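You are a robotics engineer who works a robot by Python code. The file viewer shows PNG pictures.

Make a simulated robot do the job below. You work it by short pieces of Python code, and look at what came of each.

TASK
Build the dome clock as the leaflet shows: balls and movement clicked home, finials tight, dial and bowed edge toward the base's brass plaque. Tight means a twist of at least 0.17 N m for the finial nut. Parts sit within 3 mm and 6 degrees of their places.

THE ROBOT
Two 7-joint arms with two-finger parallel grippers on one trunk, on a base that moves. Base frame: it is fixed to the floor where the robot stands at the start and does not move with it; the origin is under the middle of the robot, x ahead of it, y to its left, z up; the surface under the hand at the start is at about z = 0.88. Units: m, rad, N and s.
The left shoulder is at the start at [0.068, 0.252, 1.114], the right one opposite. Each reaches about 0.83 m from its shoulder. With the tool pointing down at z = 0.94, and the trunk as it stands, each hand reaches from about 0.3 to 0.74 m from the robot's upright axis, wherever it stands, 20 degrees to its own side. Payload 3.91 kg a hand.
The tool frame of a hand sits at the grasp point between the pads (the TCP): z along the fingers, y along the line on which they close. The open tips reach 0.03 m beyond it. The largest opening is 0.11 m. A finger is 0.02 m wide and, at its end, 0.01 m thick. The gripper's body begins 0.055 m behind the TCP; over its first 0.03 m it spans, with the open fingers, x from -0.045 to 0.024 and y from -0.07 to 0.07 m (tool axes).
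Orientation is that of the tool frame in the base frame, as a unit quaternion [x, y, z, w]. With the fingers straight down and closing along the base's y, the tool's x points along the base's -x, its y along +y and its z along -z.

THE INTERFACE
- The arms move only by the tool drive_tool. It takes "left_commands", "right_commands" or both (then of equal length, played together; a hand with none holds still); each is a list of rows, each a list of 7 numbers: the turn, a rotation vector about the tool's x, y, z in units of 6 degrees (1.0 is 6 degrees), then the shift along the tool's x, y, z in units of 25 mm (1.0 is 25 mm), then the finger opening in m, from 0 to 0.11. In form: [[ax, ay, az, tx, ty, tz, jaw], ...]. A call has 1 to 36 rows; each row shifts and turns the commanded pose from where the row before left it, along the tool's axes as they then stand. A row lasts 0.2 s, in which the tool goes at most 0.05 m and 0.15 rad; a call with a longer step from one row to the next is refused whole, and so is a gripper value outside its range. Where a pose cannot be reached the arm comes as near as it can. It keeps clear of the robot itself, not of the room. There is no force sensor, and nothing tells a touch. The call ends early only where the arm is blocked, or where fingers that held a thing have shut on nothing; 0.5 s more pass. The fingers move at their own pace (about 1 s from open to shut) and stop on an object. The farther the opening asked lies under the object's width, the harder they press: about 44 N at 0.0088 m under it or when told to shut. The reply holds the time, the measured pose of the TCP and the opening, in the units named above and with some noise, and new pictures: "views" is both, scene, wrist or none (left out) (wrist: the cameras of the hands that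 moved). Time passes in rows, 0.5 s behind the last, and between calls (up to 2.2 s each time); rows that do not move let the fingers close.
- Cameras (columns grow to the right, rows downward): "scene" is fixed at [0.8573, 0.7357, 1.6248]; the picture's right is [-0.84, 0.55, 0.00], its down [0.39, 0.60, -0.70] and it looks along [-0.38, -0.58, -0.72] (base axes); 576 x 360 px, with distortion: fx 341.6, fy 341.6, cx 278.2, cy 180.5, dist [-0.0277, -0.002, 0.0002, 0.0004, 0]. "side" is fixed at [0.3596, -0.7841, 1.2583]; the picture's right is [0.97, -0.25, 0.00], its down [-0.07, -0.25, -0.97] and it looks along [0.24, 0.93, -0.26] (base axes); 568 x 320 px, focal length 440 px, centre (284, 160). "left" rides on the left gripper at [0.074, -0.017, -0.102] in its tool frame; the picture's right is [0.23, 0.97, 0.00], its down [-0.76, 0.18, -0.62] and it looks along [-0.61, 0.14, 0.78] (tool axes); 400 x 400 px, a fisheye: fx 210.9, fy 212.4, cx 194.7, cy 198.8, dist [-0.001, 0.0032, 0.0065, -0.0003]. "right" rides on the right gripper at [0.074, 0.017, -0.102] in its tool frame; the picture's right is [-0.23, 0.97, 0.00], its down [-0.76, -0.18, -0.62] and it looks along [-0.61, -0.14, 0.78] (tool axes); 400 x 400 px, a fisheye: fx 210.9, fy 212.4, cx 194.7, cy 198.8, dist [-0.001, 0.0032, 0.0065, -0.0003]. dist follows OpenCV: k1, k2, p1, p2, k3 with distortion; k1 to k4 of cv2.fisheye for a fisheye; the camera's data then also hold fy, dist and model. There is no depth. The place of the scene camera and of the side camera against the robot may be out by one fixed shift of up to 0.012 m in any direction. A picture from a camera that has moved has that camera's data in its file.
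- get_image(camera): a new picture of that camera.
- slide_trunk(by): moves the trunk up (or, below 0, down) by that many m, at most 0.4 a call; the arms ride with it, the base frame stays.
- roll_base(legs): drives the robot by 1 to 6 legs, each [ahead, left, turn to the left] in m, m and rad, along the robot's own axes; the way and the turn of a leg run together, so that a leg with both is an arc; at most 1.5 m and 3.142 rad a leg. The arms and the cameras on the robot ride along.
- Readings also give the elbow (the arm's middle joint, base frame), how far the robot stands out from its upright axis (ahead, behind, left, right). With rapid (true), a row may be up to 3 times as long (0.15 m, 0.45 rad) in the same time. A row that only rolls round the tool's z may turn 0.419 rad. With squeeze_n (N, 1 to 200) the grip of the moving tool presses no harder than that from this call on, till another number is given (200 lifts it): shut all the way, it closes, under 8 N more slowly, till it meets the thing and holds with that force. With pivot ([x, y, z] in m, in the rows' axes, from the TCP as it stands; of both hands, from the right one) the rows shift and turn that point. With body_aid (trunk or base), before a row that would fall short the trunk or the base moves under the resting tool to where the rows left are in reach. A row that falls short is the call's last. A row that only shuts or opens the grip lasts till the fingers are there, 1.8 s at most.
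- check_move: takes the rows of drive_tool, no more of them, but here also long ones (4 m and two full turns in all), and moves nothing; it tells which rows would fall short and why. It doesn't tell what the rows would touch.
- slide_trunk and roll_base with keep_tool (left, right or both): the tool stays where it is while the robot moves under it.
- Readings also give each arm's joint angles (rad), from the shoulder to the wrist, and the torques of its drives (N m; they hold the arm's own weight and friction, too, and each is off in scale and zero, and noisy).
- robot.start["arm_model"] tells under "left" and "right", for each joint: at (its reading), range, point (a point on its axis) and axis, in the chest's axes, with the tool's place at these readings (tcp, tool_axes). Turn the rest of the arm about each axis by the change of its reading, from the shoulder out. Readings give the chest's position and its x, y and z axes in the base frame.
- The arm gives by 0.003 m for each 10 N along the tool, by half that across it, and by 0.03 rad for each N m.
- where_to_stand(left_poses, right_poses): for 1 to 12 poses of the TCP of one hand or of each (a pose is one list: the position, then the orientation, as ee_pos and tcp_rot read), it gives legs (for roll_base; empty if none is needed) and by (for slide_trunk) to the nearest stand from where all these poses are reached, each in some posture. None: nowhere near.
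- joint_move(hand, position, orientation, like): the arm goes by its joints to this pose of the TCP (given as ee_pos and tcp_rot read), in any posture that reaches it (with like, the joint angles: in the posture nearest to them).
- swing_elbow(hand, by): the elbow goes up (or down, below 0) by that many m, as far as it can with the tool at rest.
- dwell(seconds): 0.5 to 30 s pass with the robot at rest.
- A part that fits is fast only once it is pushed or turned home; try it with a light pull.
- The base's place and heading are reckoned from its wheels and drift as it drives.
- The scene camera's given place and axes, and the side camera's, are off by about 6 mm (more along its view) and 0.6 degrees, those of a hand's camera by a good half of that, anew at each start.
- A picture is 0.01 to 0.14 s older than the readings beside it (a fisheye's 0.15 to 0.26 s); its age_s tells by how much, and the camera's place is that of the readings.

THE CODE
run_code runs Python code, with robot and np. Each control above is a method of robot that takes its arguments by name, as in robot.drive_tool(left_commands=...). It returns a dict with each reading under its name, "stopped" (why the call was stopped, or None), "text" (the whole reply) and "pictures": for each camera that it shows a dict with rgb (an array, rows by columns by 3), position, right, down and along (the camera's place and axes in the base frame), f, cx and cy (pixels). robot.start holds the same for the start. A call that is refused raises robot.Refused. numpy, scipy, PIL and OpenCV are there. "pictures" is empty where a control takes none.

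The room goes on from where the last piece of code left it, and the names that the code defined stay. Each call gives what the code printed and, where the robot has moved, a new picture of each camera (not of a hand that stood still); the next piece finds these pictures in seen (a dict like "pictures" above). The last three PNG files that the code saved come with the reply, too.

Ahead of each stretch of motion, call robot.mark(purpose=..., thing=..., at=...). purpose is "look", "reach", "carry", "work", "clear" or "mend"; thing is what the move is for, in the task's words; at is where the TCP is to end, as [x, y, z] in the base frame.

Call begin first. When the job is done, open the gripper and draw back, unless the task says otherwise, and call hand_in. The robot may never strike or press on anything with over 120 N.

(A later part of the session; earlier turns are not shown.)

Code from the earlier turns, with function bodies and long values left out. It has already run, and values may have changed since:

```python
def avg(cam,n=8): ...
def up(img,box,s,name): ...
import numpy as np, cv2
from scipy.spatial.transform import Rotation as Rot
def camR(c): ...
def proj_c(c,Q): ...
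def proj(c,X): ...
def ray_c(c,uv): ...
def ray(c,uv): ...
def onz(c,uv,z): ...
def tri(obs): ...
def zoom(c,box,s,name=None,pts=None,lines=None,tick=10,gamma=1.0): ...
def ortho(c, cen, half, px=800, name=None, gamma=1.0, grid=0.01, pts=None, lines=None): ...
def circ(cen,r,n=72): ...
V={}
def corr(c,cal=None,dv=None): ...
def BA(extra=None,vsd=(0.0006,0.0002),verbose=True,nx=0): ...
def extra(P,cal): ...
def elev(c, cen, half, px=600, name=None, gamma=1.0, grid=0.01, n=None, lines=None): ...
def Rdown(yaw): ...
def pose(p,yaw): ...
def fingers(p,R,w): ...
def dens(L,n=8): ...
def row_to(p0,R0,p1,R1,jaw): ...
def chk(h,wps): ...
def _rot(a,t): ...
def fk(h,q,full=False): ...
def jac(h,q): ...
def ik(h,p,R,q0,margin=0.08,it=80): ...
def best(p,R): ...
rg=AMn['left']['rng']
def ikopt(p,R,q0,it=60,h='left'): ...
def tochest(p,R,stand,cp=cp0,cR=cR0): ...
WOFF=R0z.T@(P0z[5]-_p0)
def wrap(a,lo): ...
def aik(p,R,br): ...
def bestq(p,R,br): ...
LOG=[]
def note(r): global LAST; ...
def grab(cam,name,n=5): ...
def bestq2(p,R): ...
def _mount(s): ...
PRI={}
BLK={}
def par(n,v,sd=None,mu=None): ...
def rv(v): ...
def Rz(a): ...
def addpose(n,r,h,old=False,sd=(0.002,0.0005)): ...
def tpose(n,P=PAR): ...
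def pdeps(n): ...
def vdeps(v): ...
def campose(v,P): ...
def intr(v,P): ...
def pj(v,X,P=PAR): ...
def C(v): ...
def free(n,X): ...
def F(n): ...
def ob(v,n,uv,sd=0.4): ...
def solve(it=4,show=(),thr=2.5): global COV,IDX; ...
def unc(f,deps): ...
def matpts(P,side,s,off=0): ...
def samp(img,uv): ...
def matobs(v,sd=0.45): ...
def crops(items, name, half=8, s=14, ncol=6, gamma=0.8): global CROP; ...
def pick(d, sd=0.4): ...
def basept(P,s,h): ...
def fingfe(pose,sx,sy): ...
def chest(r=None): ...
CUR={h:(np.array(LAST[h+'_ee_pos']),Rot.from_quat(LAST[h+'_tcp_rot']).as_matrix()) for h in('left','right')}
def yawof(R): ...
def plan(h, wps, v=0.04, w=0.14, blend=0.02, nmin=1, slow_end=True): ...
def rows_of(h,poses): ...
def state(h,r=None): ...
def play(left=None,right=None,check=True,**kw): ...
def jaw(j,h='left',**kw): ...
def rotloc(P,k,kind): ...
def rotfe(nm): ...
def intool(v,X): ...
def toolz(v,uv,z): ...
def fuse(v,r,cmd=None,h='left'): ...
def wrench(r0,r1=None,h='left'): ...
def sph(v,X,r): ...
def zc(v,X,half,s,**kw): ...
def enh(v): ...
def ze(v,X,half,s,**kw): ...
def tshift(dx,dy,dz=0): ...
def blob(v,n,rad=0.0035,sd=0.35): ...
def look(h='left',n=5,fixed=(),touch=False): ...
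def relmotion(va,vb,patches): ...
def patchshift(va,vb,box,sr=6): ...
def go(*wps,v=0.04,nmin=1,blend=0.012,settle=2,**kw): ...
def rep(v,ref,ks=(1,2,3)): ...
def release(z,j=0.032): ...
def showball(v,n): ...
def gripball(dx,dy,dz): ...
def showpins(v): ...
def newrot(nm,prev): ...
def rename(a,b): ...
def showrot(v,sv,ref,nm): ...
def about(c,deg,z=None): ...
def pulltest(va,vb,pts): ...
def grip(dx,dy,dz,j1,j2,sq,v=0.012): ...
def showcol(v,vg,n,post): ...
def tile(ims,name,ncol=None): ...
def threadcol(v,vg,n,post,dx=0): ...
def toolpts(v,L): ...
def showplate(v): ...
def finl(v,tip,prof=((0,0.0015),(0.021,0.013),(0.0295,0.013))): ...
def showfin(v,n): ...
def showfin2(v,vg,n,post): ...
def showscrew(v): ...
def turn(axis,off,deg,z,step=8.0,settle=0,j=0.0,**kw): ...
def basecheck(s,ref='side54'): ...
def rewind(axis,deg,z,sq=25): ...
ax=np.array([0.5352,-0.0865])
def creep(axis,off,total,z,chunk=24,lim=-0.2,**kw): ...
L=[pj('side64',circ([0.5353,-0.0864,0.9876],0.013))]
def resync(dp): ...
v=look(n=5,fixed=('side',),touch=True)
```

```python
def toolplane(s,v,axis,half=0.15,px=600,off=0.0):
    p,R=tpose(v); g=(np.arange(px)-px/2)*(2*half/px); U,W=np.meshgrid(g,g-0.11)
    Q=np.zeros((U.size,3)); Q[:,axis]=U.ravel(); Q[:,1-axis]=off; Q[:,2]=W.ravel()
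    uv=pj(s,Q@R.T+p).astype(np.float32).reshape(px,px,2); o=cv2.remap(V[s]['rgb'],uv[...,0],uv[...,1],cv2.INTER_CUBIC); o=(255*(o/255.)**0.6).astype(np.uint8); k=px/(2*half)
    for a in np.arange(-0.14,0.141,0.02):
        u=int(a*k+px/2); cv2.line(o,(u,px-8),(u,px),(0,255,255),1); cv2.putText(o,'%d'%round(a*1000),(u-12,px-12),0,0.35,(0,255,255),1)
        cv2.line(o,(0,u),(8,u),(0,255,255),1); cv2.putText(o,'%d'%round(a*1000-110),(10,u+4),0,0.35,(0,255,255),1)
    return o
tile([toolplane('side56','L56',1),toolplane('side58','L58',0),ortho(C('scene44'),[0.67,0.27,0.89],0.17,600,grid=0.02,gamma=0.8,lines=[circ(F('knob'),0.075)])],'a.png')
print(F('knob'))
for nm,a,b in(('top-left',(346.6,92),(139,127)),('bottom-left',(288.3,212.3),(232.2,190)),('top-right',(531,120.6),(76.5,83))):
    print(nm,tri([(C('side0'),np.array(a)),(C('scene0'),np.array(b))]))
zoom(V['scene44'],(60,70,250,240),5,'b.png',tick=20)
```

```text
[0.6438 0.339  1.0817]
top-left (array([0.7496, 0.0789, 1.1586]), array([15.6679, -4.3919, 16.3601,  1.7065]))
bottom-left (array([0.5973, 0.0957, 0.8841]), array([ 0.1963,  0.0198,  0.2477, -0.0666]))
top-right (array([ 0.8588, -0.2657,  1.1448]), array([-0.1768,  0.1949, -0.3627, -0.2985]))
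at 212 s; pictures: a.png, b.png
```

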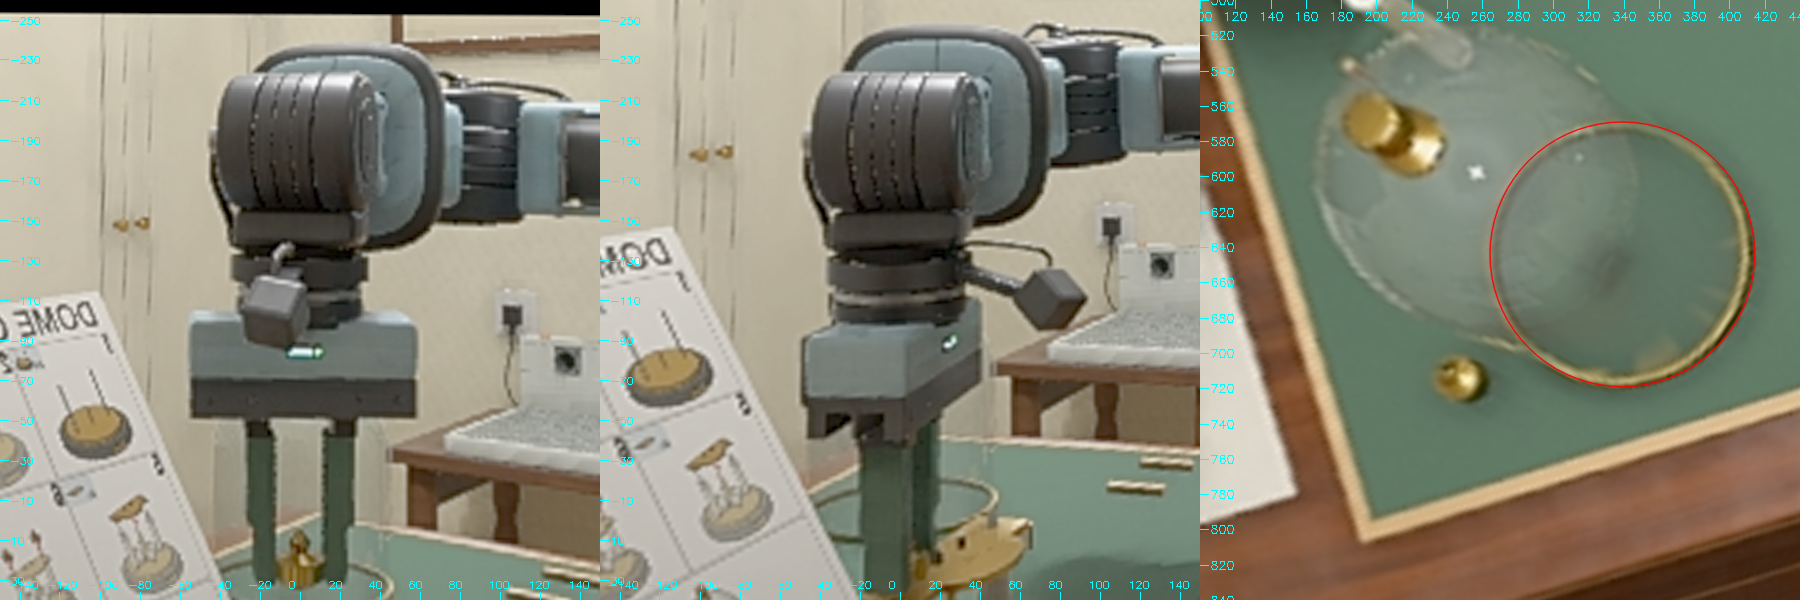

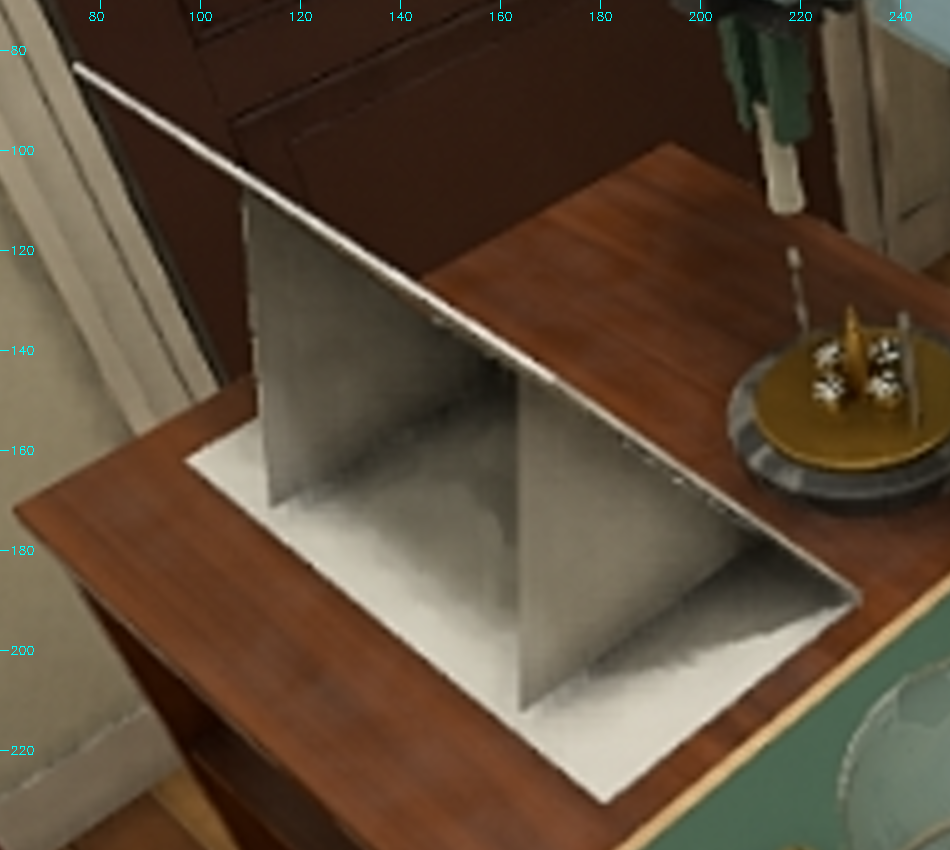

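```python
TL,e=tri([(C('side0'),np.array((346.6,92))),(C('scene0'),np.array((171,146)))]); print(TL,e)
BL=np.array([0.5973,0.0957,0.8841]); TR=np.array([0.8588,-0.2657,1.1448])
DC=np.array([0.6440,0.3400])
pr=[(0.074,z) for z in np.linspace(0.888,1.005,30)]+[(0.074*np.cos(a),1.005+0.052*np.sin(a)) for a in np.linspace(0,1.4,30)]+[(0.013,z) for z in np.linspace(1.057,1.083,8)]+[(0,1.083)]
pr=np.array(pr)
def dome_d(X):
    r=np.hypot(X[:,0]-DC[0],X[:,1]-DC[1]); d=np.hypot(r[:,None]-pr[:,0],X[:,2:3]-pr[:,1]).min(1)
    ins=(X[:,2]<1.083)&(r<np.interp(X[:,2],pr[:-1,1],pr[:-1,0])); return np.where(ins,-d,d)
def leaf_d(X):
    a=BL-TL; b=TR-TL; s=np.clip((X-TL)@a/(a@a),0,1); t=np.clip((X-TL)@b/(b@b),0,1)
    return np.linalg.norm(X-TL-s[:,None]*a-t[:,None]*b,axis=1)-0.002
def boxp(x,y,z,n=4): return np.array(np.meshgrid(np.linspace(*x,n),np.linspace(*y,n+3),np.linspace(*z,n))).reshape(3,-1).T
HP=np.vstack([boxp((-.024,.024),(-.058,.058),(-.107,-.055)),boxp((-.045,-.024),(-.022,.022),(-.105,-.055),2),boxp((-.01,.01),(-.036,.036),(-.055,.029),2)])
HS=np.array([[0.08,-0.017,-0.112,0.024],[0,0,-0.12,0.036],[0,0,-0.15,0.042],[0,0,-0.19,0.052]])
def clear_hand(p,R):
    X=np.vstack([HP,HS[:,:3]])@R.T+p; rr=np.concatenate([np.zeros(len(HP)),HS[:,3]])
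    return (dome_d(X)-rr).min(),(leaf_d(X)-rr).min()
def clear_arm(W,E):
    t=np.linspace(0.25,1,10)[:,None]; X=W+t*(E-W); return (dome_d(X)-0.062).min(),(leaf_d(X)-0.062).min()
def Rtilt(psi,th): return Rdown(psi)@Rot.from_euler('y',-th,degrees=True).as_matrix()   # th>0: the body leans to the camera's side
g=F('f2').copy(); g[2]=0.8965; cp,cR=chest(); res=[]
for th in(-40,-30,-20,0,10,15,20,25,30):
    row=[]
    for psi in range(-180,180,5):
        R=Rtilt(psi,th); p=g-R@[0,0,0.023]; c=clear_hand(p,R); row.append((min(c),psi,c))
    row.sort(reverse=True); m,psi,c=row[0]; R=Rtilt(psi,th); p=g-R@[0,0,0.023]
    print(th,psi,np.round(c,3),'wrist',(p+R@WOFF).round(3),[ (r[1],round(r[0],3)) for r in row[1:4]])
S=C('side48'); L=[proj(S,np.array([[DC[0]+sg*r*0.97,DC[1]-sg*r*0.245,z] for r,z in pr])) for sg in(-1,1)]
zoom(V['side54'],(248,100,318,190),7,'a.png',lines=L,gamma=0.8)
```

```text
[0.7383 0.1356 1.1433] [ 0.074  -0.0132  0.0704  0.0005]
-40 -50 [0.027 0.045] wrist [0.804 0.148 1.06 ] [(-55, np.float64(0.027)), (-45, np.float64(0.027)), (-40, np.float64(0.026))]
-30 -45 [0.027 0.035] wrist [0.791 0.178 1.081] [(-50, np.float64(0.027)), (-40, np.float64(0.025)), (-35, np.float64(0.023))]
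-20 -25 [0.015 0.054] wrist [0.782 0.222 1.097] [(-20, np.float64(0.015)), (-30, np.float64(0.013)), (-15, np.float64(0.012))]
0 130 [-0.006  0.068] wrist [0.716 0.253 1.109] [(125, np.float64(-0.007)), (135, np.float64(-0.007)), (120, np.float64(-0.008))]
10 130 [0.008 0.041] wrist [0.74  0.225 1.106] [(125, np.float64(0.008)), (135, np.float64(0.008)), (120, np.float64(0.007))]
15 130 [0.016 0.031] wrist [0.752 0.211 1.102] [(125, np.float64(0.015)), (135, np.float64(0.015)), (120, np.float64(0.014))]
20 130 [0.023 0.025] wrist [0.763 0.197 1.097] [(135, np.float64(0.023)), (140, np.float64(0.022)), (145, np.float64(0.02))]
25 135 [0.027 0.03 ] wrist [0.78 0.19 1.09] [(140, np.float64(0.026)), (145, np.float64(0.024)), (130, np.float64(0.023))]
30 135 [0.027 0.035] wrist [0.791 0.178 1.081] [(130, np.float64(0.027)), (140, np.float64(0.025)), (145, np.float64(0.023))]
at 212 s; pictures: a.png
```

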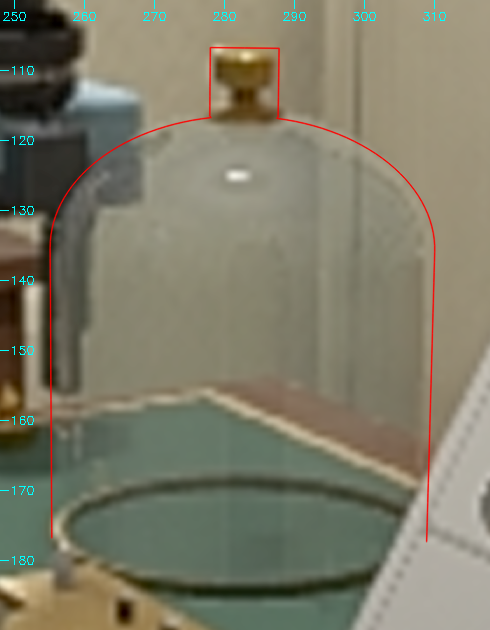

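```python
g=F('f2').copy(); g[2]=0.8957
for psi,th in((125,15),(115,16)):
    R=Rtilt(psi,th); p=g-R@[0,0,0.0255]; print(psi,th,np.round(clear_hand(p,R),3))
    for br in('norm','flip'):
        Q=aik(cR.T@(p-cp),cR.T@R,br); Q=Q[np.all((Q>rg[:,0])&(Q<rg[:,1]),1)]
        for q in Q[::12]:
            Pj=fk('left',q,True)[2]@cR.T+cp
            if Pj[3][1]>0.2 and Pj[3][2]>1.12: print('  ',br,q.round(2),'elbow',Pj[3].round(2),np.round(clear_arm(Pj[5],Pj[4]+(Pj[4]-Pj[5])*0.45),3))
print([ (r['t'],r['left_elbow'],r['left_ee_pos']) for r in LOG if r['t'] in(72.7,126.0,89.6,133.2)])
```

```text
125 15 [0.016 0.026]
   norm [ 1.3   0.75 -0.98  0.97  1.02 -1.78  2.64] elbow [0.46 0.32 1.12] [0.002 0.054]
   norm [ 1.42  0.79 -1.25  0.97  1.21 -1.69  2.68] elbow [0.47 0.33 1.15] [0.004 0.055]
   norm [ 1.55  0.81 -1.53  0.97  1.39 -1.59  2.71] elbow [0.47 0.33 1.17] [0.012 0.055]
   norm [ 1.68  0.8  -1.81  0.97  1.58 -1.49  2.72] elbow [0.48 0.33 1.2 ] [0.024 0.054]
   norm [ 1.8   0.76 -2.08  0.97  1.76 -1.39  2.71] elbow [0.48 0.32 1.22] [0.035 0.051]
   norm [ 1.9   0.71 -2.34  0.97  1.95 -1.29  2.68] elbow [0.49 0.3  1.24] [0.048 0.047]
   flip [-1.15  2.53  0.51  0.97  2.2  -1.18  2.61] elbow [0.49 0.28 1.26] [0.061 0.041]
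115 16 [0.014 0.017]
   norm [ 1.28  0.75 -0.97  1.02  0.97 -1.78  2.5 ] elbow [0.46 0.32 1.12] [0.005 0.05 ]
   norm [ 1.4   0.8  -1.24  1.02  1.16 -1.69  2.55] elbow [0.47 0.33 1.15] [0.007 0.052]
   norm [ 1.54  0.82 -1.53  1.02  1.35 -1.59  2.58] elbow [0.47 0.33 1.17] [0.015 0.052]
   norm [ 1.69  0.81 -1.82  1.02  1.53 -1.48  2.59] elbow [0.48 0.33 1.2 ] [0.026 0.051]
   norm [ 1.81  0.77 -2.09  1.02  1.71 -1.38  2.59] elbow [0.48 0.32 1.22] [0.038 0.048]
   norm [ 1.92  0.71 -2.35  1.02  1.89 -1.27  2.56] elbow [0.49 0.3  1.24] [0.051 0.044]
   flip [-1.15  2.5   0.58  1.02  2.07 -1.18  2.52] elbow [0.49 0.29 1.26] [0.061 0.04 ]
[(72.7, [0.3898, 0.452, 1.1971], [0.6826, 0.5159, 0.9359]), (89.6, [0.383, 0.4585, 1.2199], [0.5417, 0.1991, 0.9997]), (126.0, [0.289, 0.5158, 1.2303], [0.5772, 0.4881, 0.9403]), (133.2, [0.5036, 0.2178, 1.2391], [0.5369, -0.087, 1.0595])]
at 212 s; pictures: none, as the robot has not moved
```

```python
p=CUR['left'][0].copy(); y0=yawof(CUR['left'][1]); print(y0)
Rg=Rtilt(125,15); pg=g-Rg@[0,0,0.0255]; print(pg)
robot.mark(purpose='clear',thing='finial nut',at=[float(p[0]),float(p[1]),1.06])
jaw(0.036)
P=plan('left',[([p[0],p[1],1.058],y0,0.036,0.02),([0.537,-0.06,1.075],-110,0.04),([0.555,0.09,1.08],-10),([0.62,0.2,1.08],Rtilt(85,8)),([pg[0],pg[1],1.07],Rg),([pg[0],pg[1],1.04],Rg,None,0.02)],v=0.035,w=0.27,blend=0.012)
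cl=np.array([clear_hand(q,R) for q,R,_ in P]); print(len(P),cl.min(0),cl.argmin(0))
assert cl.min()>0.018
robot.mark(purpose='reach',thing='finial nut',at=[float(x) for x in pg])
print(robot.check_move(left_commands=rows_of('left',P))['text'])
play(left=P,rapid=True); print(LAST['left_elbow'])
```

```text
-156.00000000000003
[0.72   0.2477 0.9203]
t 212.7 1 rows left p [ 534.4  -87.5 1019.9] err [-0.3 -0.8  0.4] rot err(mrad) [ 2. -2.  2.] yaw -155.9 w 35.7 q [ 1.78  0.48 -1.62  1.69  1.55 -1.52 -1.16] tau [16.7   0.58 10.43 -0.94  0.04  0.1  -0.09]
24 [0.0291 0.0009] [23 20]
Traceback (most recent call last):
  File "code93", line 8, in <module>
    assert cl.min()>0.018
           ^^^^^^^^^^^^^^
AssertionError
at 213 s; pictures: scene, left, side
```

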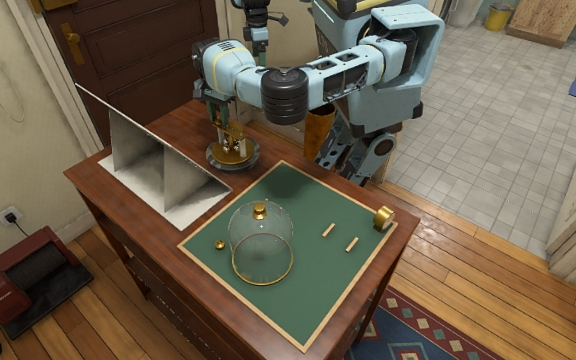

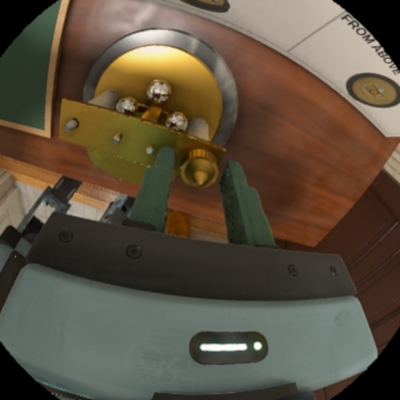

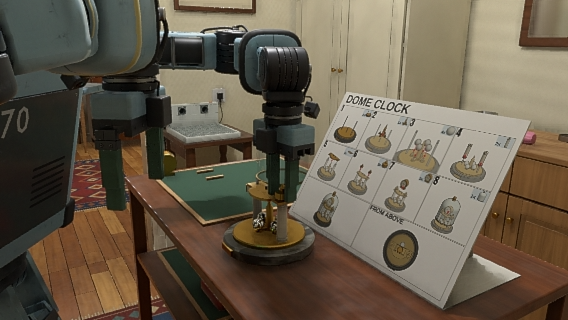

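```python
P=plan('left',[([p[0],p[1],1.058],y0,0.036,0.02),([0.537,-0.06,1.08],-110,0.04),([0.555,0.10,1.11],-10),([0.63,0.215,1.125],Rtilt(85,8)),([pg[0],pg[1]+0.004,1.115],Rg),([pg[0],pg[1],1.04],Rg,None,0.03)],v=0.035,w=0.27,blend=0.012)
cl=np.array([clear_hand(q,R) for q,R,_ in P]); print(len(P),cl.min(0),cl.argmin(0))
assert cl.min()>0.018
robot.mark(purpose='reach',thing='finial nut',at=[float(x) for x in pg])
play(left=P+P[-1:],rapid=True); print(LAST['left_elbow'])
v=look(n=6,fixed=('side','scene'))
tile([zc(v,F('f2r'),16,14,gamma=0.6,lines=finl(v,F('f2'),((0,0.001),(0.0155,0.013)))),zoom(V['scene68'],(130,60,330,270),3.5,gamma=0.8,tick=20)],'a.png')
```

```text
24 [0.0291 0.0408] [23 22]
t 217.9 25 rows left p [ 718.8  249.5 1040.3] err [-1.2  1.8  0.3] rot err(mrad) [2. 4. 2.] yaw 125.1 w 39.1 q [ 1.87  0.87 -1.72  1.09  1.56 -1.74  2.74] tau [16.78 -0.35  8.8  -1.67 -0.01 -0.17 -0.09]
[0.4696, 0.3462, 1.2466]
L68 mat pts 52 [] fit-cmd mm [-1.2  0.3  2.5] mrad [1.  7.3 3.7]
at 218 s; pictures: scene, left, side, a.png
```

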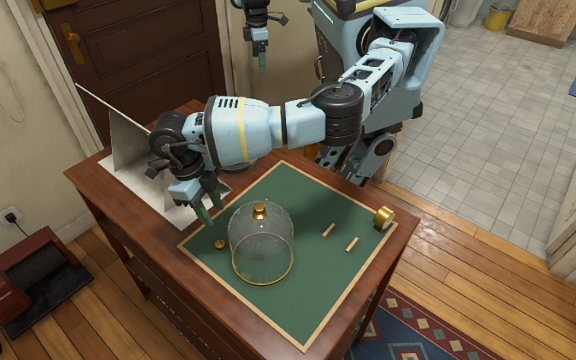

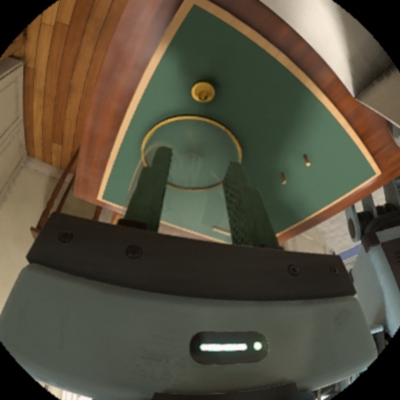

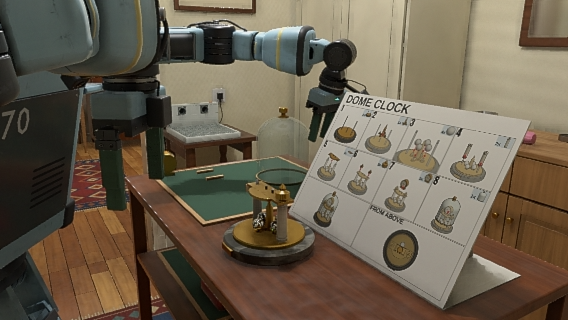

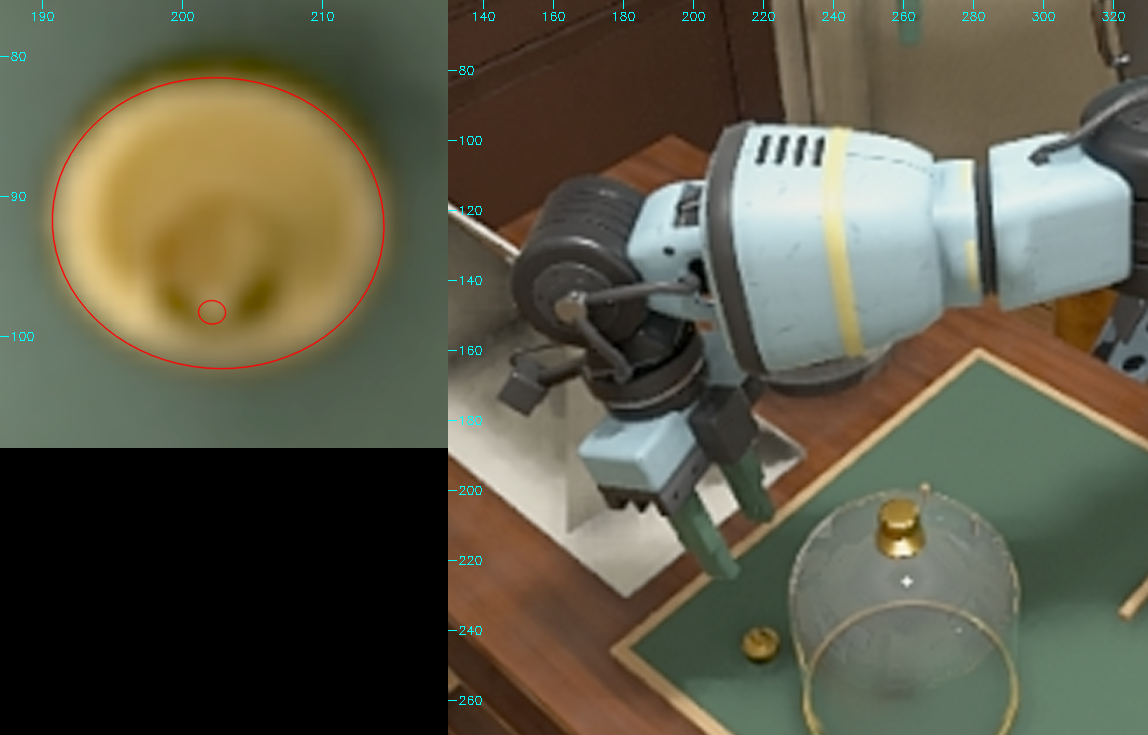

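```python
ob('L68','f2r',pj('L68',F('f2r'))[0]+[0.1,0.1],0.3)
PRI['dv_L68']=(np.array([0,0,0,0,0,0.001]),np.array([0.003]*3+[0.0008]*3)); solve(2,show=['X_f2','dv_L68'])
r=note(robot.swing_elbow(hand='left',by=0.03)); print(state('left'),r['left_elbow'],r['stopped'])
def armclear():
    cp,cR=chest(); Pj=fk('left',LAST['left_joint angles'],True)[2]@cR.T+cp
    return np.round(clear_arm(Pj[5],Pj[4]+(Pj[4]-Pj[5])*0.45),3)
print(armclear())
go(([pg[0],pg[1],0.948],Rg,0.04,0.025),settle=3); print(armclear(),LAST['left_elbow'])
v=look(n=6,fixed=('scene',))
tile([zc(v,F('f2r'),24,10,gamma=0.6,lines=finl(v,F('f2'),((0,0.001),(0.0155,0.013)))),zoom(V['scene69'],(130,90,330,270),3.5,gamma=0.8,tick=20)],'a.png'); print(pj(v,F('f2r')))
```

```text
big ('L58', 'mat') rms 1.10
  big ('L59', 'mat') rms 1.49
  big ('L62', 'mat') rms 1.35
  big ('L63', 'mat') rms 1.10
  big ('L65', 'mat') rms 1.32
  big ('L66', 'mat') rms 1.26
  big ('L67', 'mat') rms 1.21
X_f2 [716.  253.3 916.2] +- [0.4 0.4 1.2]
dv_L68 [ 2.1  6.3  2.7 -0.3 -0.9  2.6] +- [1.4 1.7 0.7 0.4 0.4 0.5]
left p [ 718.8  248.7 1039.2] err [-1.2  1.  -0.8] rot err(mrad) [2. 4. 1.] yaw 125.1 w 39.1 q [ 2.    0.84 -2.    1.09  1.72 -1.63  2.73] tau [17.22 -1.01  8.61 -2.34 -0.11 -0.41 -0.01] [0.4721, 0.3417, 1.2727] None
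[0.11  0.092]
t 220.6 8 rows left p [717.8 248.  948.3] err [-2.2  0.3  0.3] rot err(mrad) [2. 4. 1.] yaw 125.1 w 39.1 q [ 1.85  0.8  -2.03  1.02  1.72 -1.46  2.73] tau [17.59  0.31  7.45 -2.39 -0.06 -0.28 -0.01]
[0.048 0.057] [0.4796, 0.3248, 1.231]
L69 mat pts 31 [] fit-cmd mm [-1.1 -0.4  0.2] mrad [0.4 2.3 1.7]
[[198.2935 146.6241]]
at 221 s; pictures: scene, left, side, a.png
```

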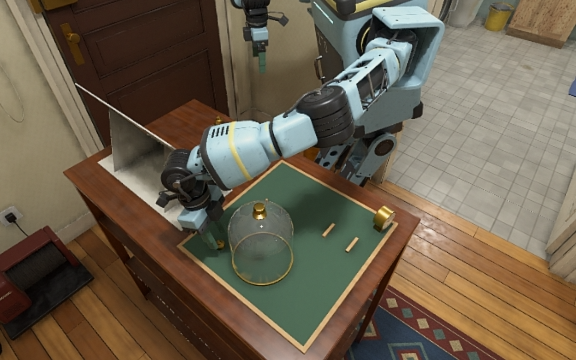

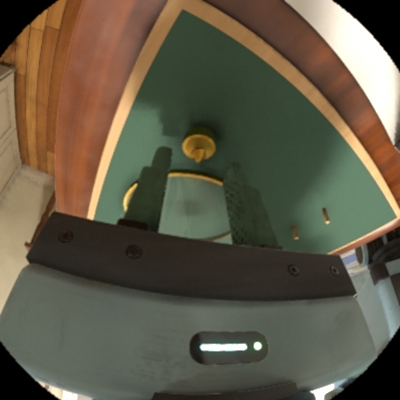

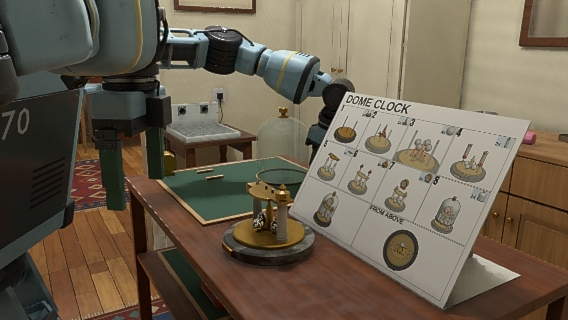

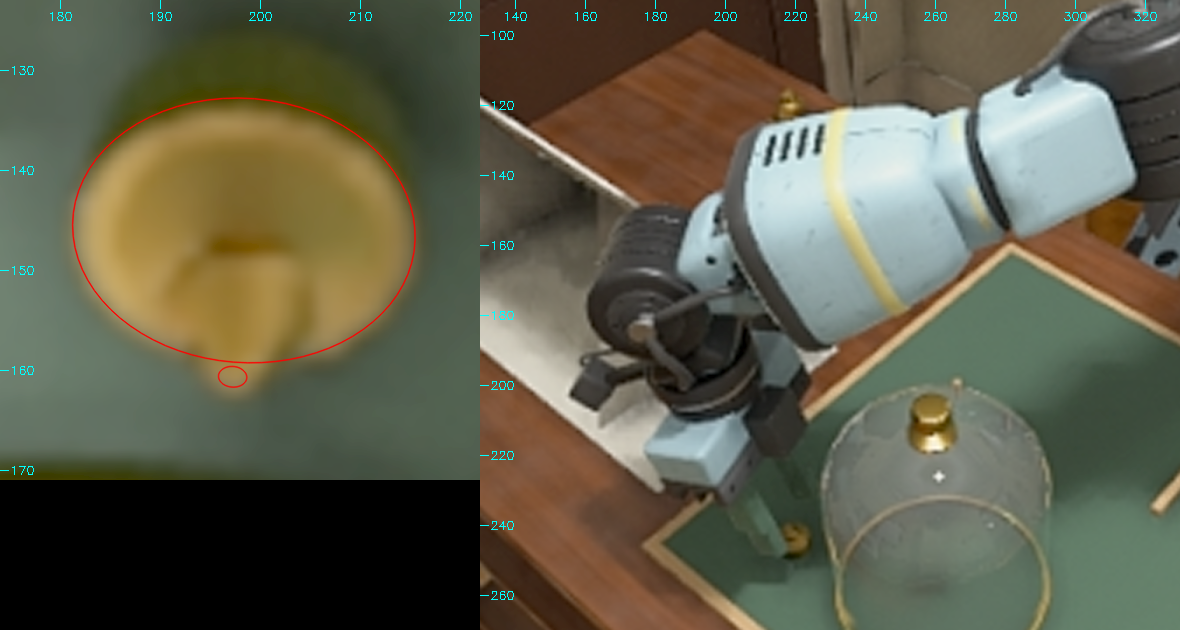

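```python
for k in range(57,68): BLK.pop(('L%d'%k,'mat'),None)
ob('L69','f2r',pj('L69',F('f2r'))[0]+[0.2,0.5],0.3); solve(2,show=['X_f2'])
g=F('f2').copy(); g[2]=0.8957; pg=g-Rg@[0,0,0.0255]-(tpose('L69')[0]-CUR['left'][0])*[1,1,0]; print(pg)
d=Rg.T@(pg-CUR['left'][0]); grip(*d,0.036,0.032,25,v=0.009); print(armclear())
vg=look(n=4,touch=True); print(intool(vg,F('f2r')))
assert 0.022<LAST['left_gripper_width']<0.028
ob2=intool(vg,[g[0],g[1],0.8882]); print('finial foot in tool',ob2)
Rp=Rtilt(70,15); t=F('pLt')+[0,0,0.028]-Rp@[ob2[0],0,ob2[2]]
P=plan('left',[([pg[0],pg[1],1.0],Rg,0,0.03),([pg[0],pg[1]+0.004,1.11],Rg),([0.63,0.215,1.125],Rtilt(100,15)),([0.55,0.1,1.10],Rtilt(78,15)),([t[0],t[1],t[2]+0.015],Rp),(t,Rp,None,0.015)],v=0.04,blend=0.015)
cl=np.array([clear_hand(q,R) for q,R,_ in P]); print(len(P),cl.min(0),cl.argmin(0)); assert cl.min()>0.013
robot.mark(purpose='carry',thing='finial nut',at=[float(t[0]),float(t[1]),1.023])
play(left=P+P[-1:]*2)
v=look(n=8,fixed=('side',))
showfin2(v,vg,'f2','pLt')
```

```text
X_f2 [715.8 253.5 916.2] +- [0.3 0.3 1.1]
[0.7207 0.2483 0.9203]
t 222.9 7 rows left p [720.  248.4 919.9] err [-0.7  0.1 -0.4] rot err(mrad) [1. 7. 3.] yaw 125.2 w 24.1 q [ 1.78  0.78 -2.02  0.97  1.71 -1.42  2.71] tau [17.22  0.36  7.11 -2.63  0.01 -0.27 -0.04]
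[0.032 0.053]
L70 mat pts 25 [] fit-cmd mm [-1.   0.1  0. ] mrad [0.7 4.8 2.4]
[-0.0012  0.0002  0.0204]
finial foot in tool [0.0021 0.0002 0.0327]
17 [0.0159 0.0195] [0 1]
t 226.8 19 rows left p [ 503.8   -0.4 1058.4] err [-2.8 -0.1  0.5] rot err(mrad) [-4.  2.  1.] yaw 70.0 w 24.1 q [ 2.12  0.57 -1.92  1.96  1.69 -1.56  2.9 ] tau [14.89  0.32  9.63 -2.07  0.04 -0.4  -0.08]
L71 mat pts 28 [] fit-cmd mm [-1.3  0.2  0.8] mrad [-1.6  1.6  0.9]
rim [198.1922 173.9362] post [198.7729 136.3355]
at 227 s; pictures: scene, left, side, a.png
```

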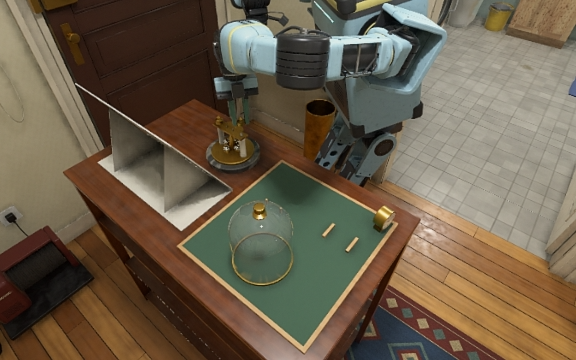

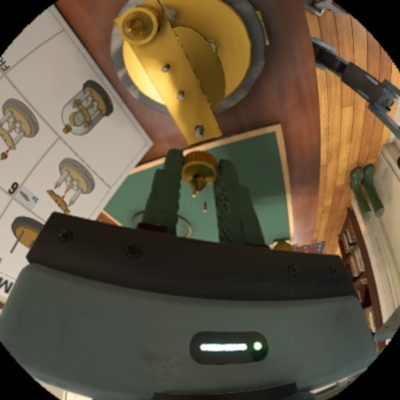

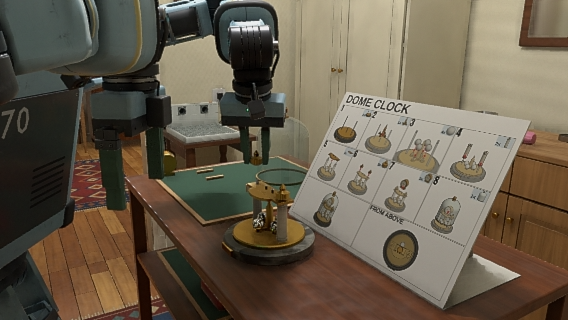

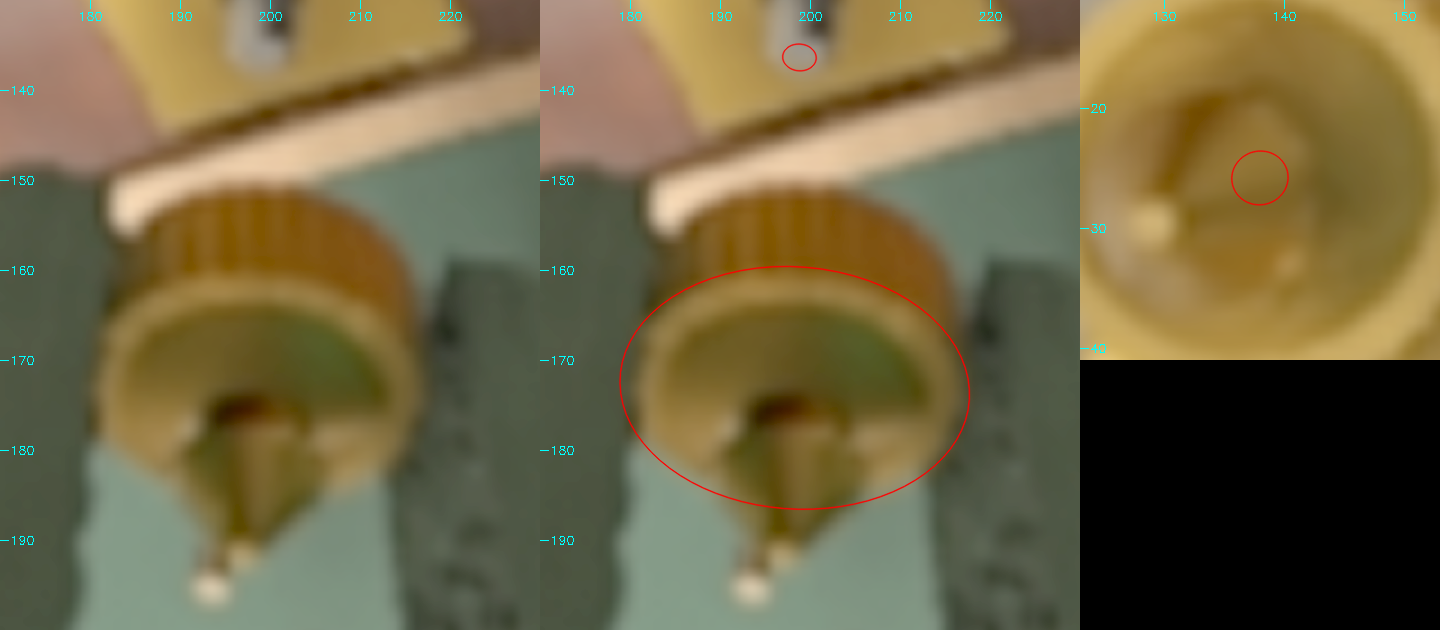

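```python
ob('L71','pLt',(198.8,135.9),0.4); solve(2)
X=toolpts('L71',[[ob2[0]-0.0002,0.0001,ob2[2]]])[0]; d=F('pLt')-X; print(X,d); p=CUR['left'][0]+[d[0],d[1],0]; r0=LAST
zt=CUR['left'][0][2]-(X[2]-0.9906)
go(([p[0],p[1],zt+0.010],None,None,0.012),([p[0],p[1],zt-0.0008],None,None,0.003),blend=0.001,settle=1); print('F',wrench(r0))
v=look(n=5,fixed=('side',),touch=True); print(toolpts(v,[ob2])[0],F('pLt'),'finial shift',patchshift('L71',v,(188,152,212,186)))
showscrew(v)
```

```text
[0.5075 0.0062 1.0266] [ 0.0014 -0.0005 -0.0291]
t 228.5 8 rows left p [ 506.5   -0.6 1024.7] err [-1.5  0.2  3.6] rot err(mrad) [ 2.  1. -1.] yaw 70.0 w 24.1 q [ 2.05  0.56 -1.95  1.95  1.62 -1.52  2.92] tau [14.02 -0.59  8.43 -1.68 -0.1   0.4   0.01]
F [ 0.6 -2.7 -6. ]
L72 mat pts 24 [] fit-cmd mm [-1.4  0.3  2.8] mrad [0.  2.3 0. ]
[0.5086 0.0055 0.9918] [0.5088 0.0057 0.9977] finial shift (array([-0.1, -0.1]), 0.873)
at 229 s; pictures: scene, left, side, a.png
```

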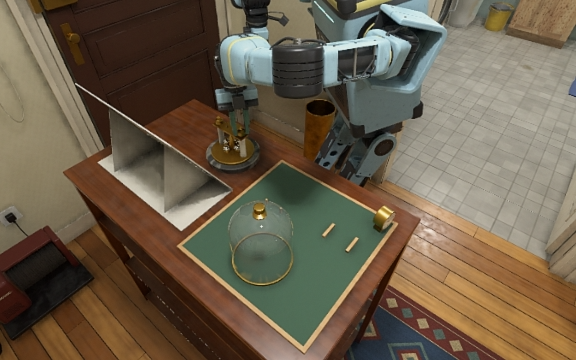

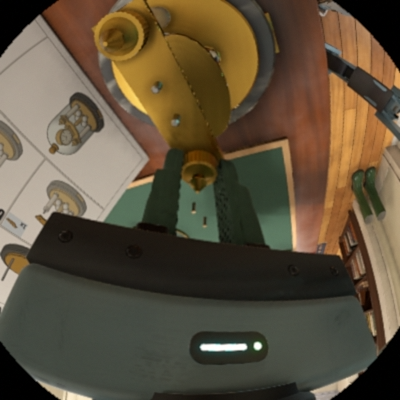

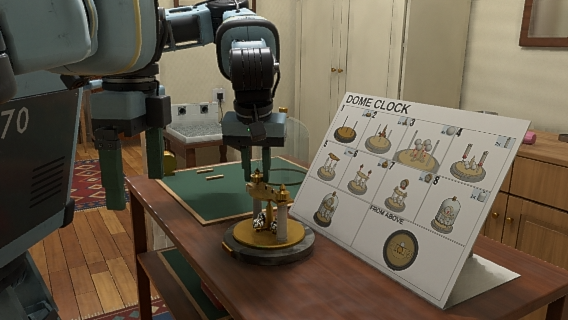

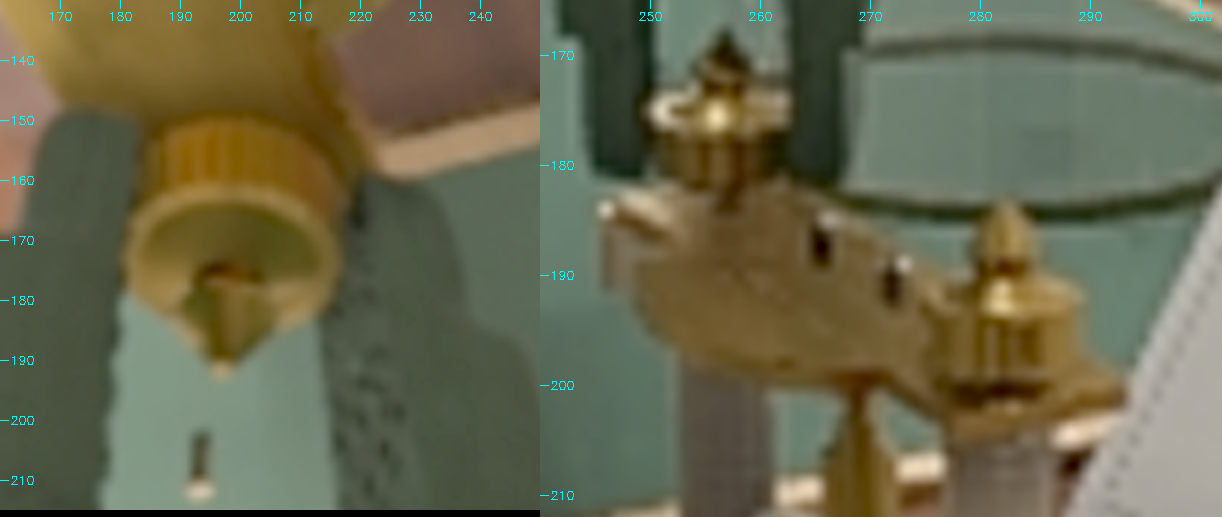

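```python
ax2=np.array([0.5099,0.0055])
robot.mark(purpose='work',thing='finial nut',at=[0.5088,0.0057,1.019])
p,R=CUR['left']
play(left=[(p+[0,0,0.0012],R,0.0),(p+[0,0,0.0012],R,0.034)],check=False)
q=np.array([ax2[0],ax2[1],1.0218])-Rdown(70)@[0.0003,0,0]
P=plan('left',[(q,70,0.033)]); play(left=P+[(q,P[-1][1],0.03),(q,P[-1][1],0.0)],squeeze_n=20); r0=LAST
v=look(n=5,fixed=('side',),touch=True); print(intool(v,F('pLt')),'vs finial 1 in hand',patchshift('L57',v,(186,150,214,186)))
showscrew(v)
```

```text
t 229.2 2 rows left p [ 507.    -0.6 1023.1] err [-1.   0.2  0.8] rot err(mrad) [ 2.  1. -1.] yaw 70.0 w 33.8 q [ 2.05  0.56 -1.95  1.94  1.62 -1.52  2.92] tau [15.06  0.26  9.41 -1.7  -0.06 -0.18 -0.02]
t 231.3 5 rows left p [ 508.4    6.6 1023.1] err [-1.6  0.8  1.3] rot err(mrad) [-2.  6. -1.] yaw 70.0 w 24.2 q [ 2.02  0.74 -1.9   2.    1.64 -1.33  2.8 ] tau [14.64  0.17 10.08 -2.69 -0.57 -0.3  -0.09]
L73 mat pts 17 [] fit-cmd mm [-1.   0.5  0.1] mrad [-3.3  5.3 -0.6]
[ 0.0005 -0.0002  0.0242] vs finial 1 in hand (array([-0.15,  1.15]), 0.802)
at 231 s; pictures: scene, left, side, a.png
```

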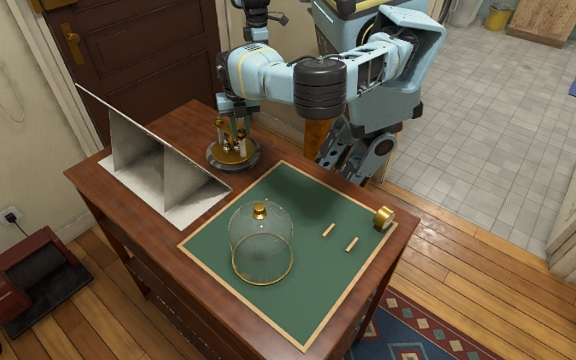

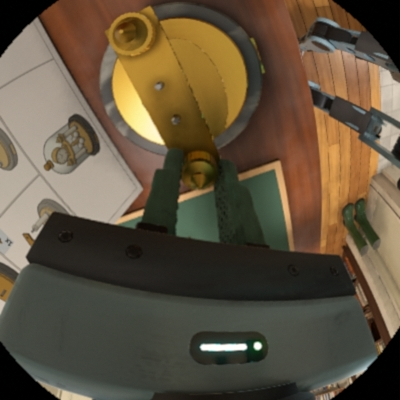

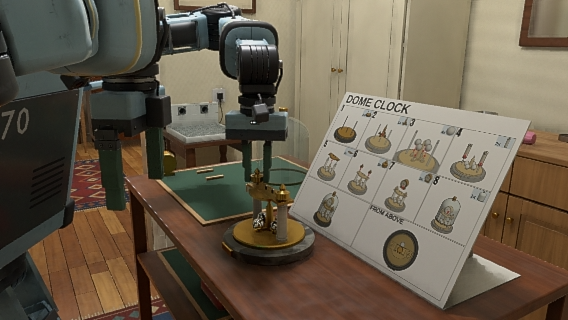

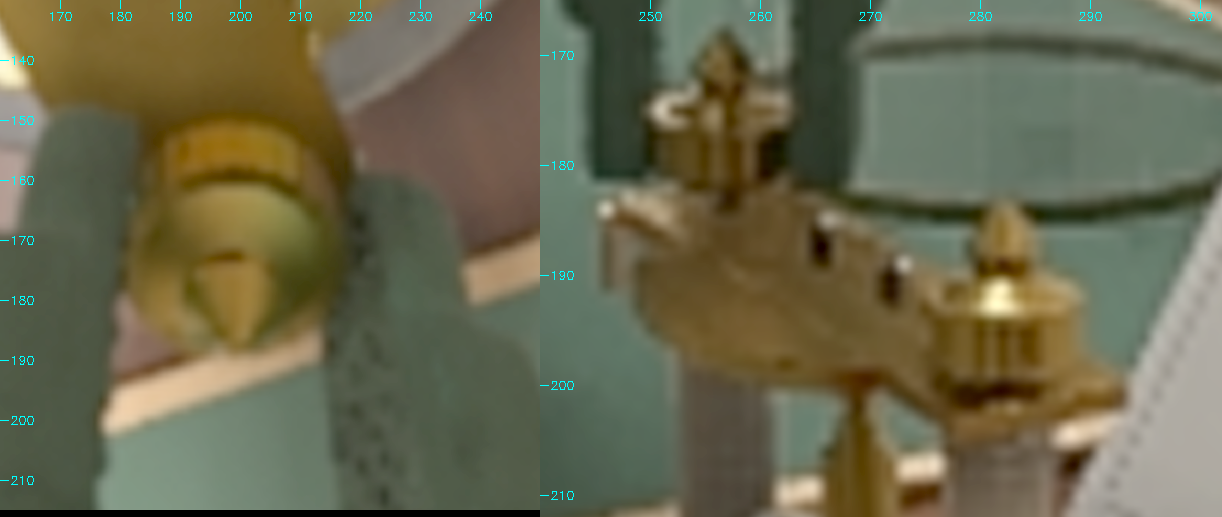

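```python
def stroke(axis,off,deg,push):
    p0,R0=CUR['left']; A=np.concatenate([[8],np.linspace(8,deg-8,int(np.ceil((deg-16)/16))+1)[1:],[deg]]); P=[]
    for a in A:
        R=Rz(np.radians(-a))@R0; P.append((np.array([axis[0],axis[1],p0[2]-push*min(1,a/24)-0.0008*a/360])-R@[off[0],off[1],0],R,0.0))
    return play(left=P,rapid=True)
def zmeas():
    cp,cR=chest(); return (LAST['left_ee_pos'][2]+(cR@fk('left',LAST['left_joint angles'])[0]+cp)[2])/2
stroke(ax2,(0.0003,0),320,0.0015); print('F',wrench(r0),zmeas())
grab('side','s',3); basecheck('s')
assert LAST['left_joint torques'][6]>-0.17
rewind(ax2,320,1.0210,sq=16); r0=LAST; print(zmeas())
v=look(n=5,fixed=('side',),touch=True); print(intool(v,F('pLt')),'finial',patchshift('side73','side74',(251,165,262,184)))
tile([zoom(V[s],(243,162,271,190),16,gamma=0.6) for s in('side73','side74',)],'a.png')
```

```text
t 236.0 21 rows left p [ 509.     5.6 1021.4] err [-0.8 -0.2  1.8] rot err(mrad) [-3.  2.  4.] yaw 110.2 w 24.2 q [ 1.94  0.75 -1.82  2.    1.6  -1.39 -2.77] tau [14.73 -0.43 10.   -1.2   0.15 -0.11  0.02]
F [-3.9 -0.8  0.5] 1.0212904286377569
base in side view: plaque [-0.15  0.05] marble [-0.45  0.1 ] right rim [0. 0.]
t 236.5 1 rows left p [ 508.9    5.6 1021.5] err [-0.9 -0.2  1.9] rot err(mrad) [ 0. -0. -1.] yaw 110.0 w 34.1 q [ 1.94  0.75 -1.82  2.    1.6  -1.39 -2.77] tau [14.34  0.   10.05 -1.59  0.11  0.05  0.  ]
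t 241.5 17 rows left p [ 509.3    6.5 1022.1] err [-0.6  1.   1.1] rot err(mrad) [ 1. -2. -2.] yaw 69.9 w 24.4 q [ 2.02  0.74 -1.9   2.    1.64 -1.34  2.81] tau [14.02  0.   10.25 -1.58  0.02  0.03 -0.09]
1.022027475859789
L74 mat pts 17 [] fit-cmd mm [-1.8  0.3  1.3] mrad [ 0.8 -0.5  1.1]
[-0.0001 -0.0008  0.0246] finial (array([0.35, 0.45]), 0.816)
at 241 s; pictures: scene, side, a.png
```

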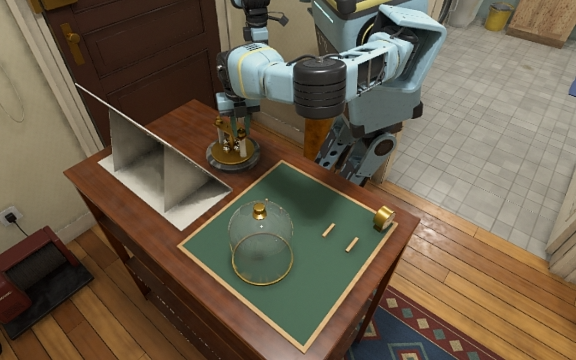

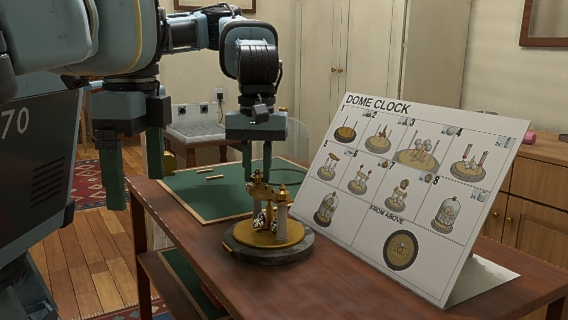

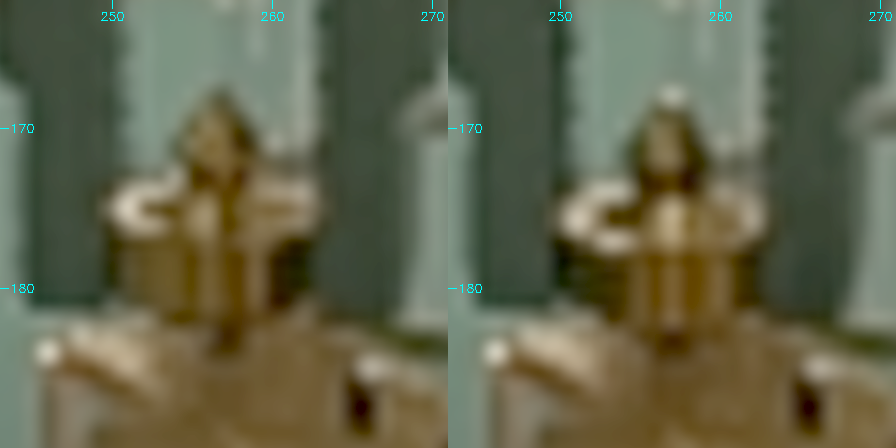

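```python
for k in range(3):
    stroke(ax2,(0.0002,0),320,0.0003); print('F',wrench(r0),zmeas())
    grab('side','s',3); basecheck('s')
    if LAST['left_joint torques'][6]<-0.17: break
    rewind(ax2,320,1.0203-0.0006*k,sq=16); r0=LAST; print(zmeas())
v=look(n=5,fixed=('side',),touch=True); print(intool(v,F('pLt')),'finial',patchshift('side74','side75',(251,165,262,184)))
tile([zoom(V[s],(243,162,271,190),16,gamma=0.6) for s in('side74','side75',)],'a.png')
```

```text
t 246.5 21 rows left p [ 509.2    7.6 1021.7] err [-0.6  1.9  1.7] rot err(mrad) [3. 0. 1.] yaw 110.0 w 24.4 q [ 1.95  0.75 -1.82  2.    1.6  -1.4  -2.77] tau [15.57  0.01 11.31 -1.7   0.05  0.01  0.  ]
F [-0.1  0.1  3.6] 1.0211642809531858
base in side view: plaque [-0.15  0.05] marble [-0.35  0.05] right rim [0. 0.]
t 247.8 1 rows left p [ 509.2    7.7 1021.5] err [-0.6  2.   1.5] rot err(mrad) [3. 0. 1.] yaw 110.0 w 34.0 q [ 1.95  0.75 -1.82  2.    1.6  -1.4  -2.77] tau [14.11 -0.47  9.89 -1.54  0.02  0.13 -0.03]
t 252.6 17 rows left p [ 509.7    6.2 1022.8] err [-0.2  0.7  2.5] rot err(mrad) [-1.  4.  4.] yaw 70.2 w 23.6 q [ 2.01  0.74 -1.89  2.    1.64 -1.34  2.81] tau [14.54 -0.06  9.89 -1.68  0.05  0.1  -0.02]
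1.022538127473665
t 257.2 21 rows left p [ 508.7    4.9 1021. ] err [-1.1 -0.8  1.7] rot err(mrad) [ 0. -0. -5.] yaw 109.7 w 23.5 q [ 1.94  0.75 -1.8   2.    1.6  -1.4  -2.78] tau [13.9   0.22 10.33 -1.36  0.12  0.01 -0.07]
F [-0.5  0.4  0.9] 1.021112883745841
base in side view: plaque [-0.15  0.05] marble [-0.4  0.1] right rim [0. 0.]
t 257.7 1 rows left p [ 508.7    4.9 1020.9] err [-1.1 -0.8  1.6] rot err(mrad) [2. 3. 4.] yaw 110.2 w 33.2 q [ 1.94  0.75 -1.8   2.    1.6  -1.4  -2.77] tau [14.42  0.    9.95 -1.35  0.1   0.06 -0.01]
t 262.5 17 rows left p [ 508.7    6.  1022.5] err [-1.2  0.5  2.8] rot err(mrad) [-1.  2.  4.] yaw 70.2 w 23.1 q [ 2.02  0.74 -1.9   2.    1.64 -1.34  2.81] tau [14.3  -0.26  9.92 -1.6   0.07  0.09 -0.05]
1.022761592848941
t 267.1 21 rows left p [ 507.9    6.4 1021.6] err [-1.9  0.7  2.9] rot err(mrad) [-1. -2.  2.] yaw 110.1 w 23.0 q [ 1.95  0.75 -1.82  2.01  1.6  -1.39 -2.77] tau [14.04 -0.36 10.13 -1.56 -0.02 -0.01 -0.06]
F [0.3 0.4 0.4] 1.0215362034786992
base in side view: plaque [-0.15  0.05] marble [-0.4  0.1] right rim [0. 0.]
t 267.8 1 rows left p [ 507.9    6.4 1021.5] err [-1.9  0.7  2.8] rot err(mrad) [-1. -2. -1.] yaw 110.0 w 33.7 q [ 1.95  0.75 -1.82  2.01  1.6  -1.39 -2.77] tau [14.4  -0.12  9.81 -1.39  0.11  0.07  0.01]
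t 272.6 17 rows left p [ 509.5    5.2 1023.3] err [-0.4 -0.3  4.2] rot err(mrad) [ 0. -0.  4.] yaw 70.2 w 23.0 q [ 2.03  0.74 -1.9   2.01  1.64 -1.34  2.81] tau [14.26 -0.36  9.85 -1.75  0.15  0.06 -0.04]
1.0232369756544744
L75 mat pts 18 [] fit-cmd mm [-1.1 -0.1  3.9] mrad [0.  0.  2.7]
[-0.0003  0.      0.0253] finial (array([0.05, 1.25]), 0.8)
at 273 s; pictures: scene, side, a.png
```

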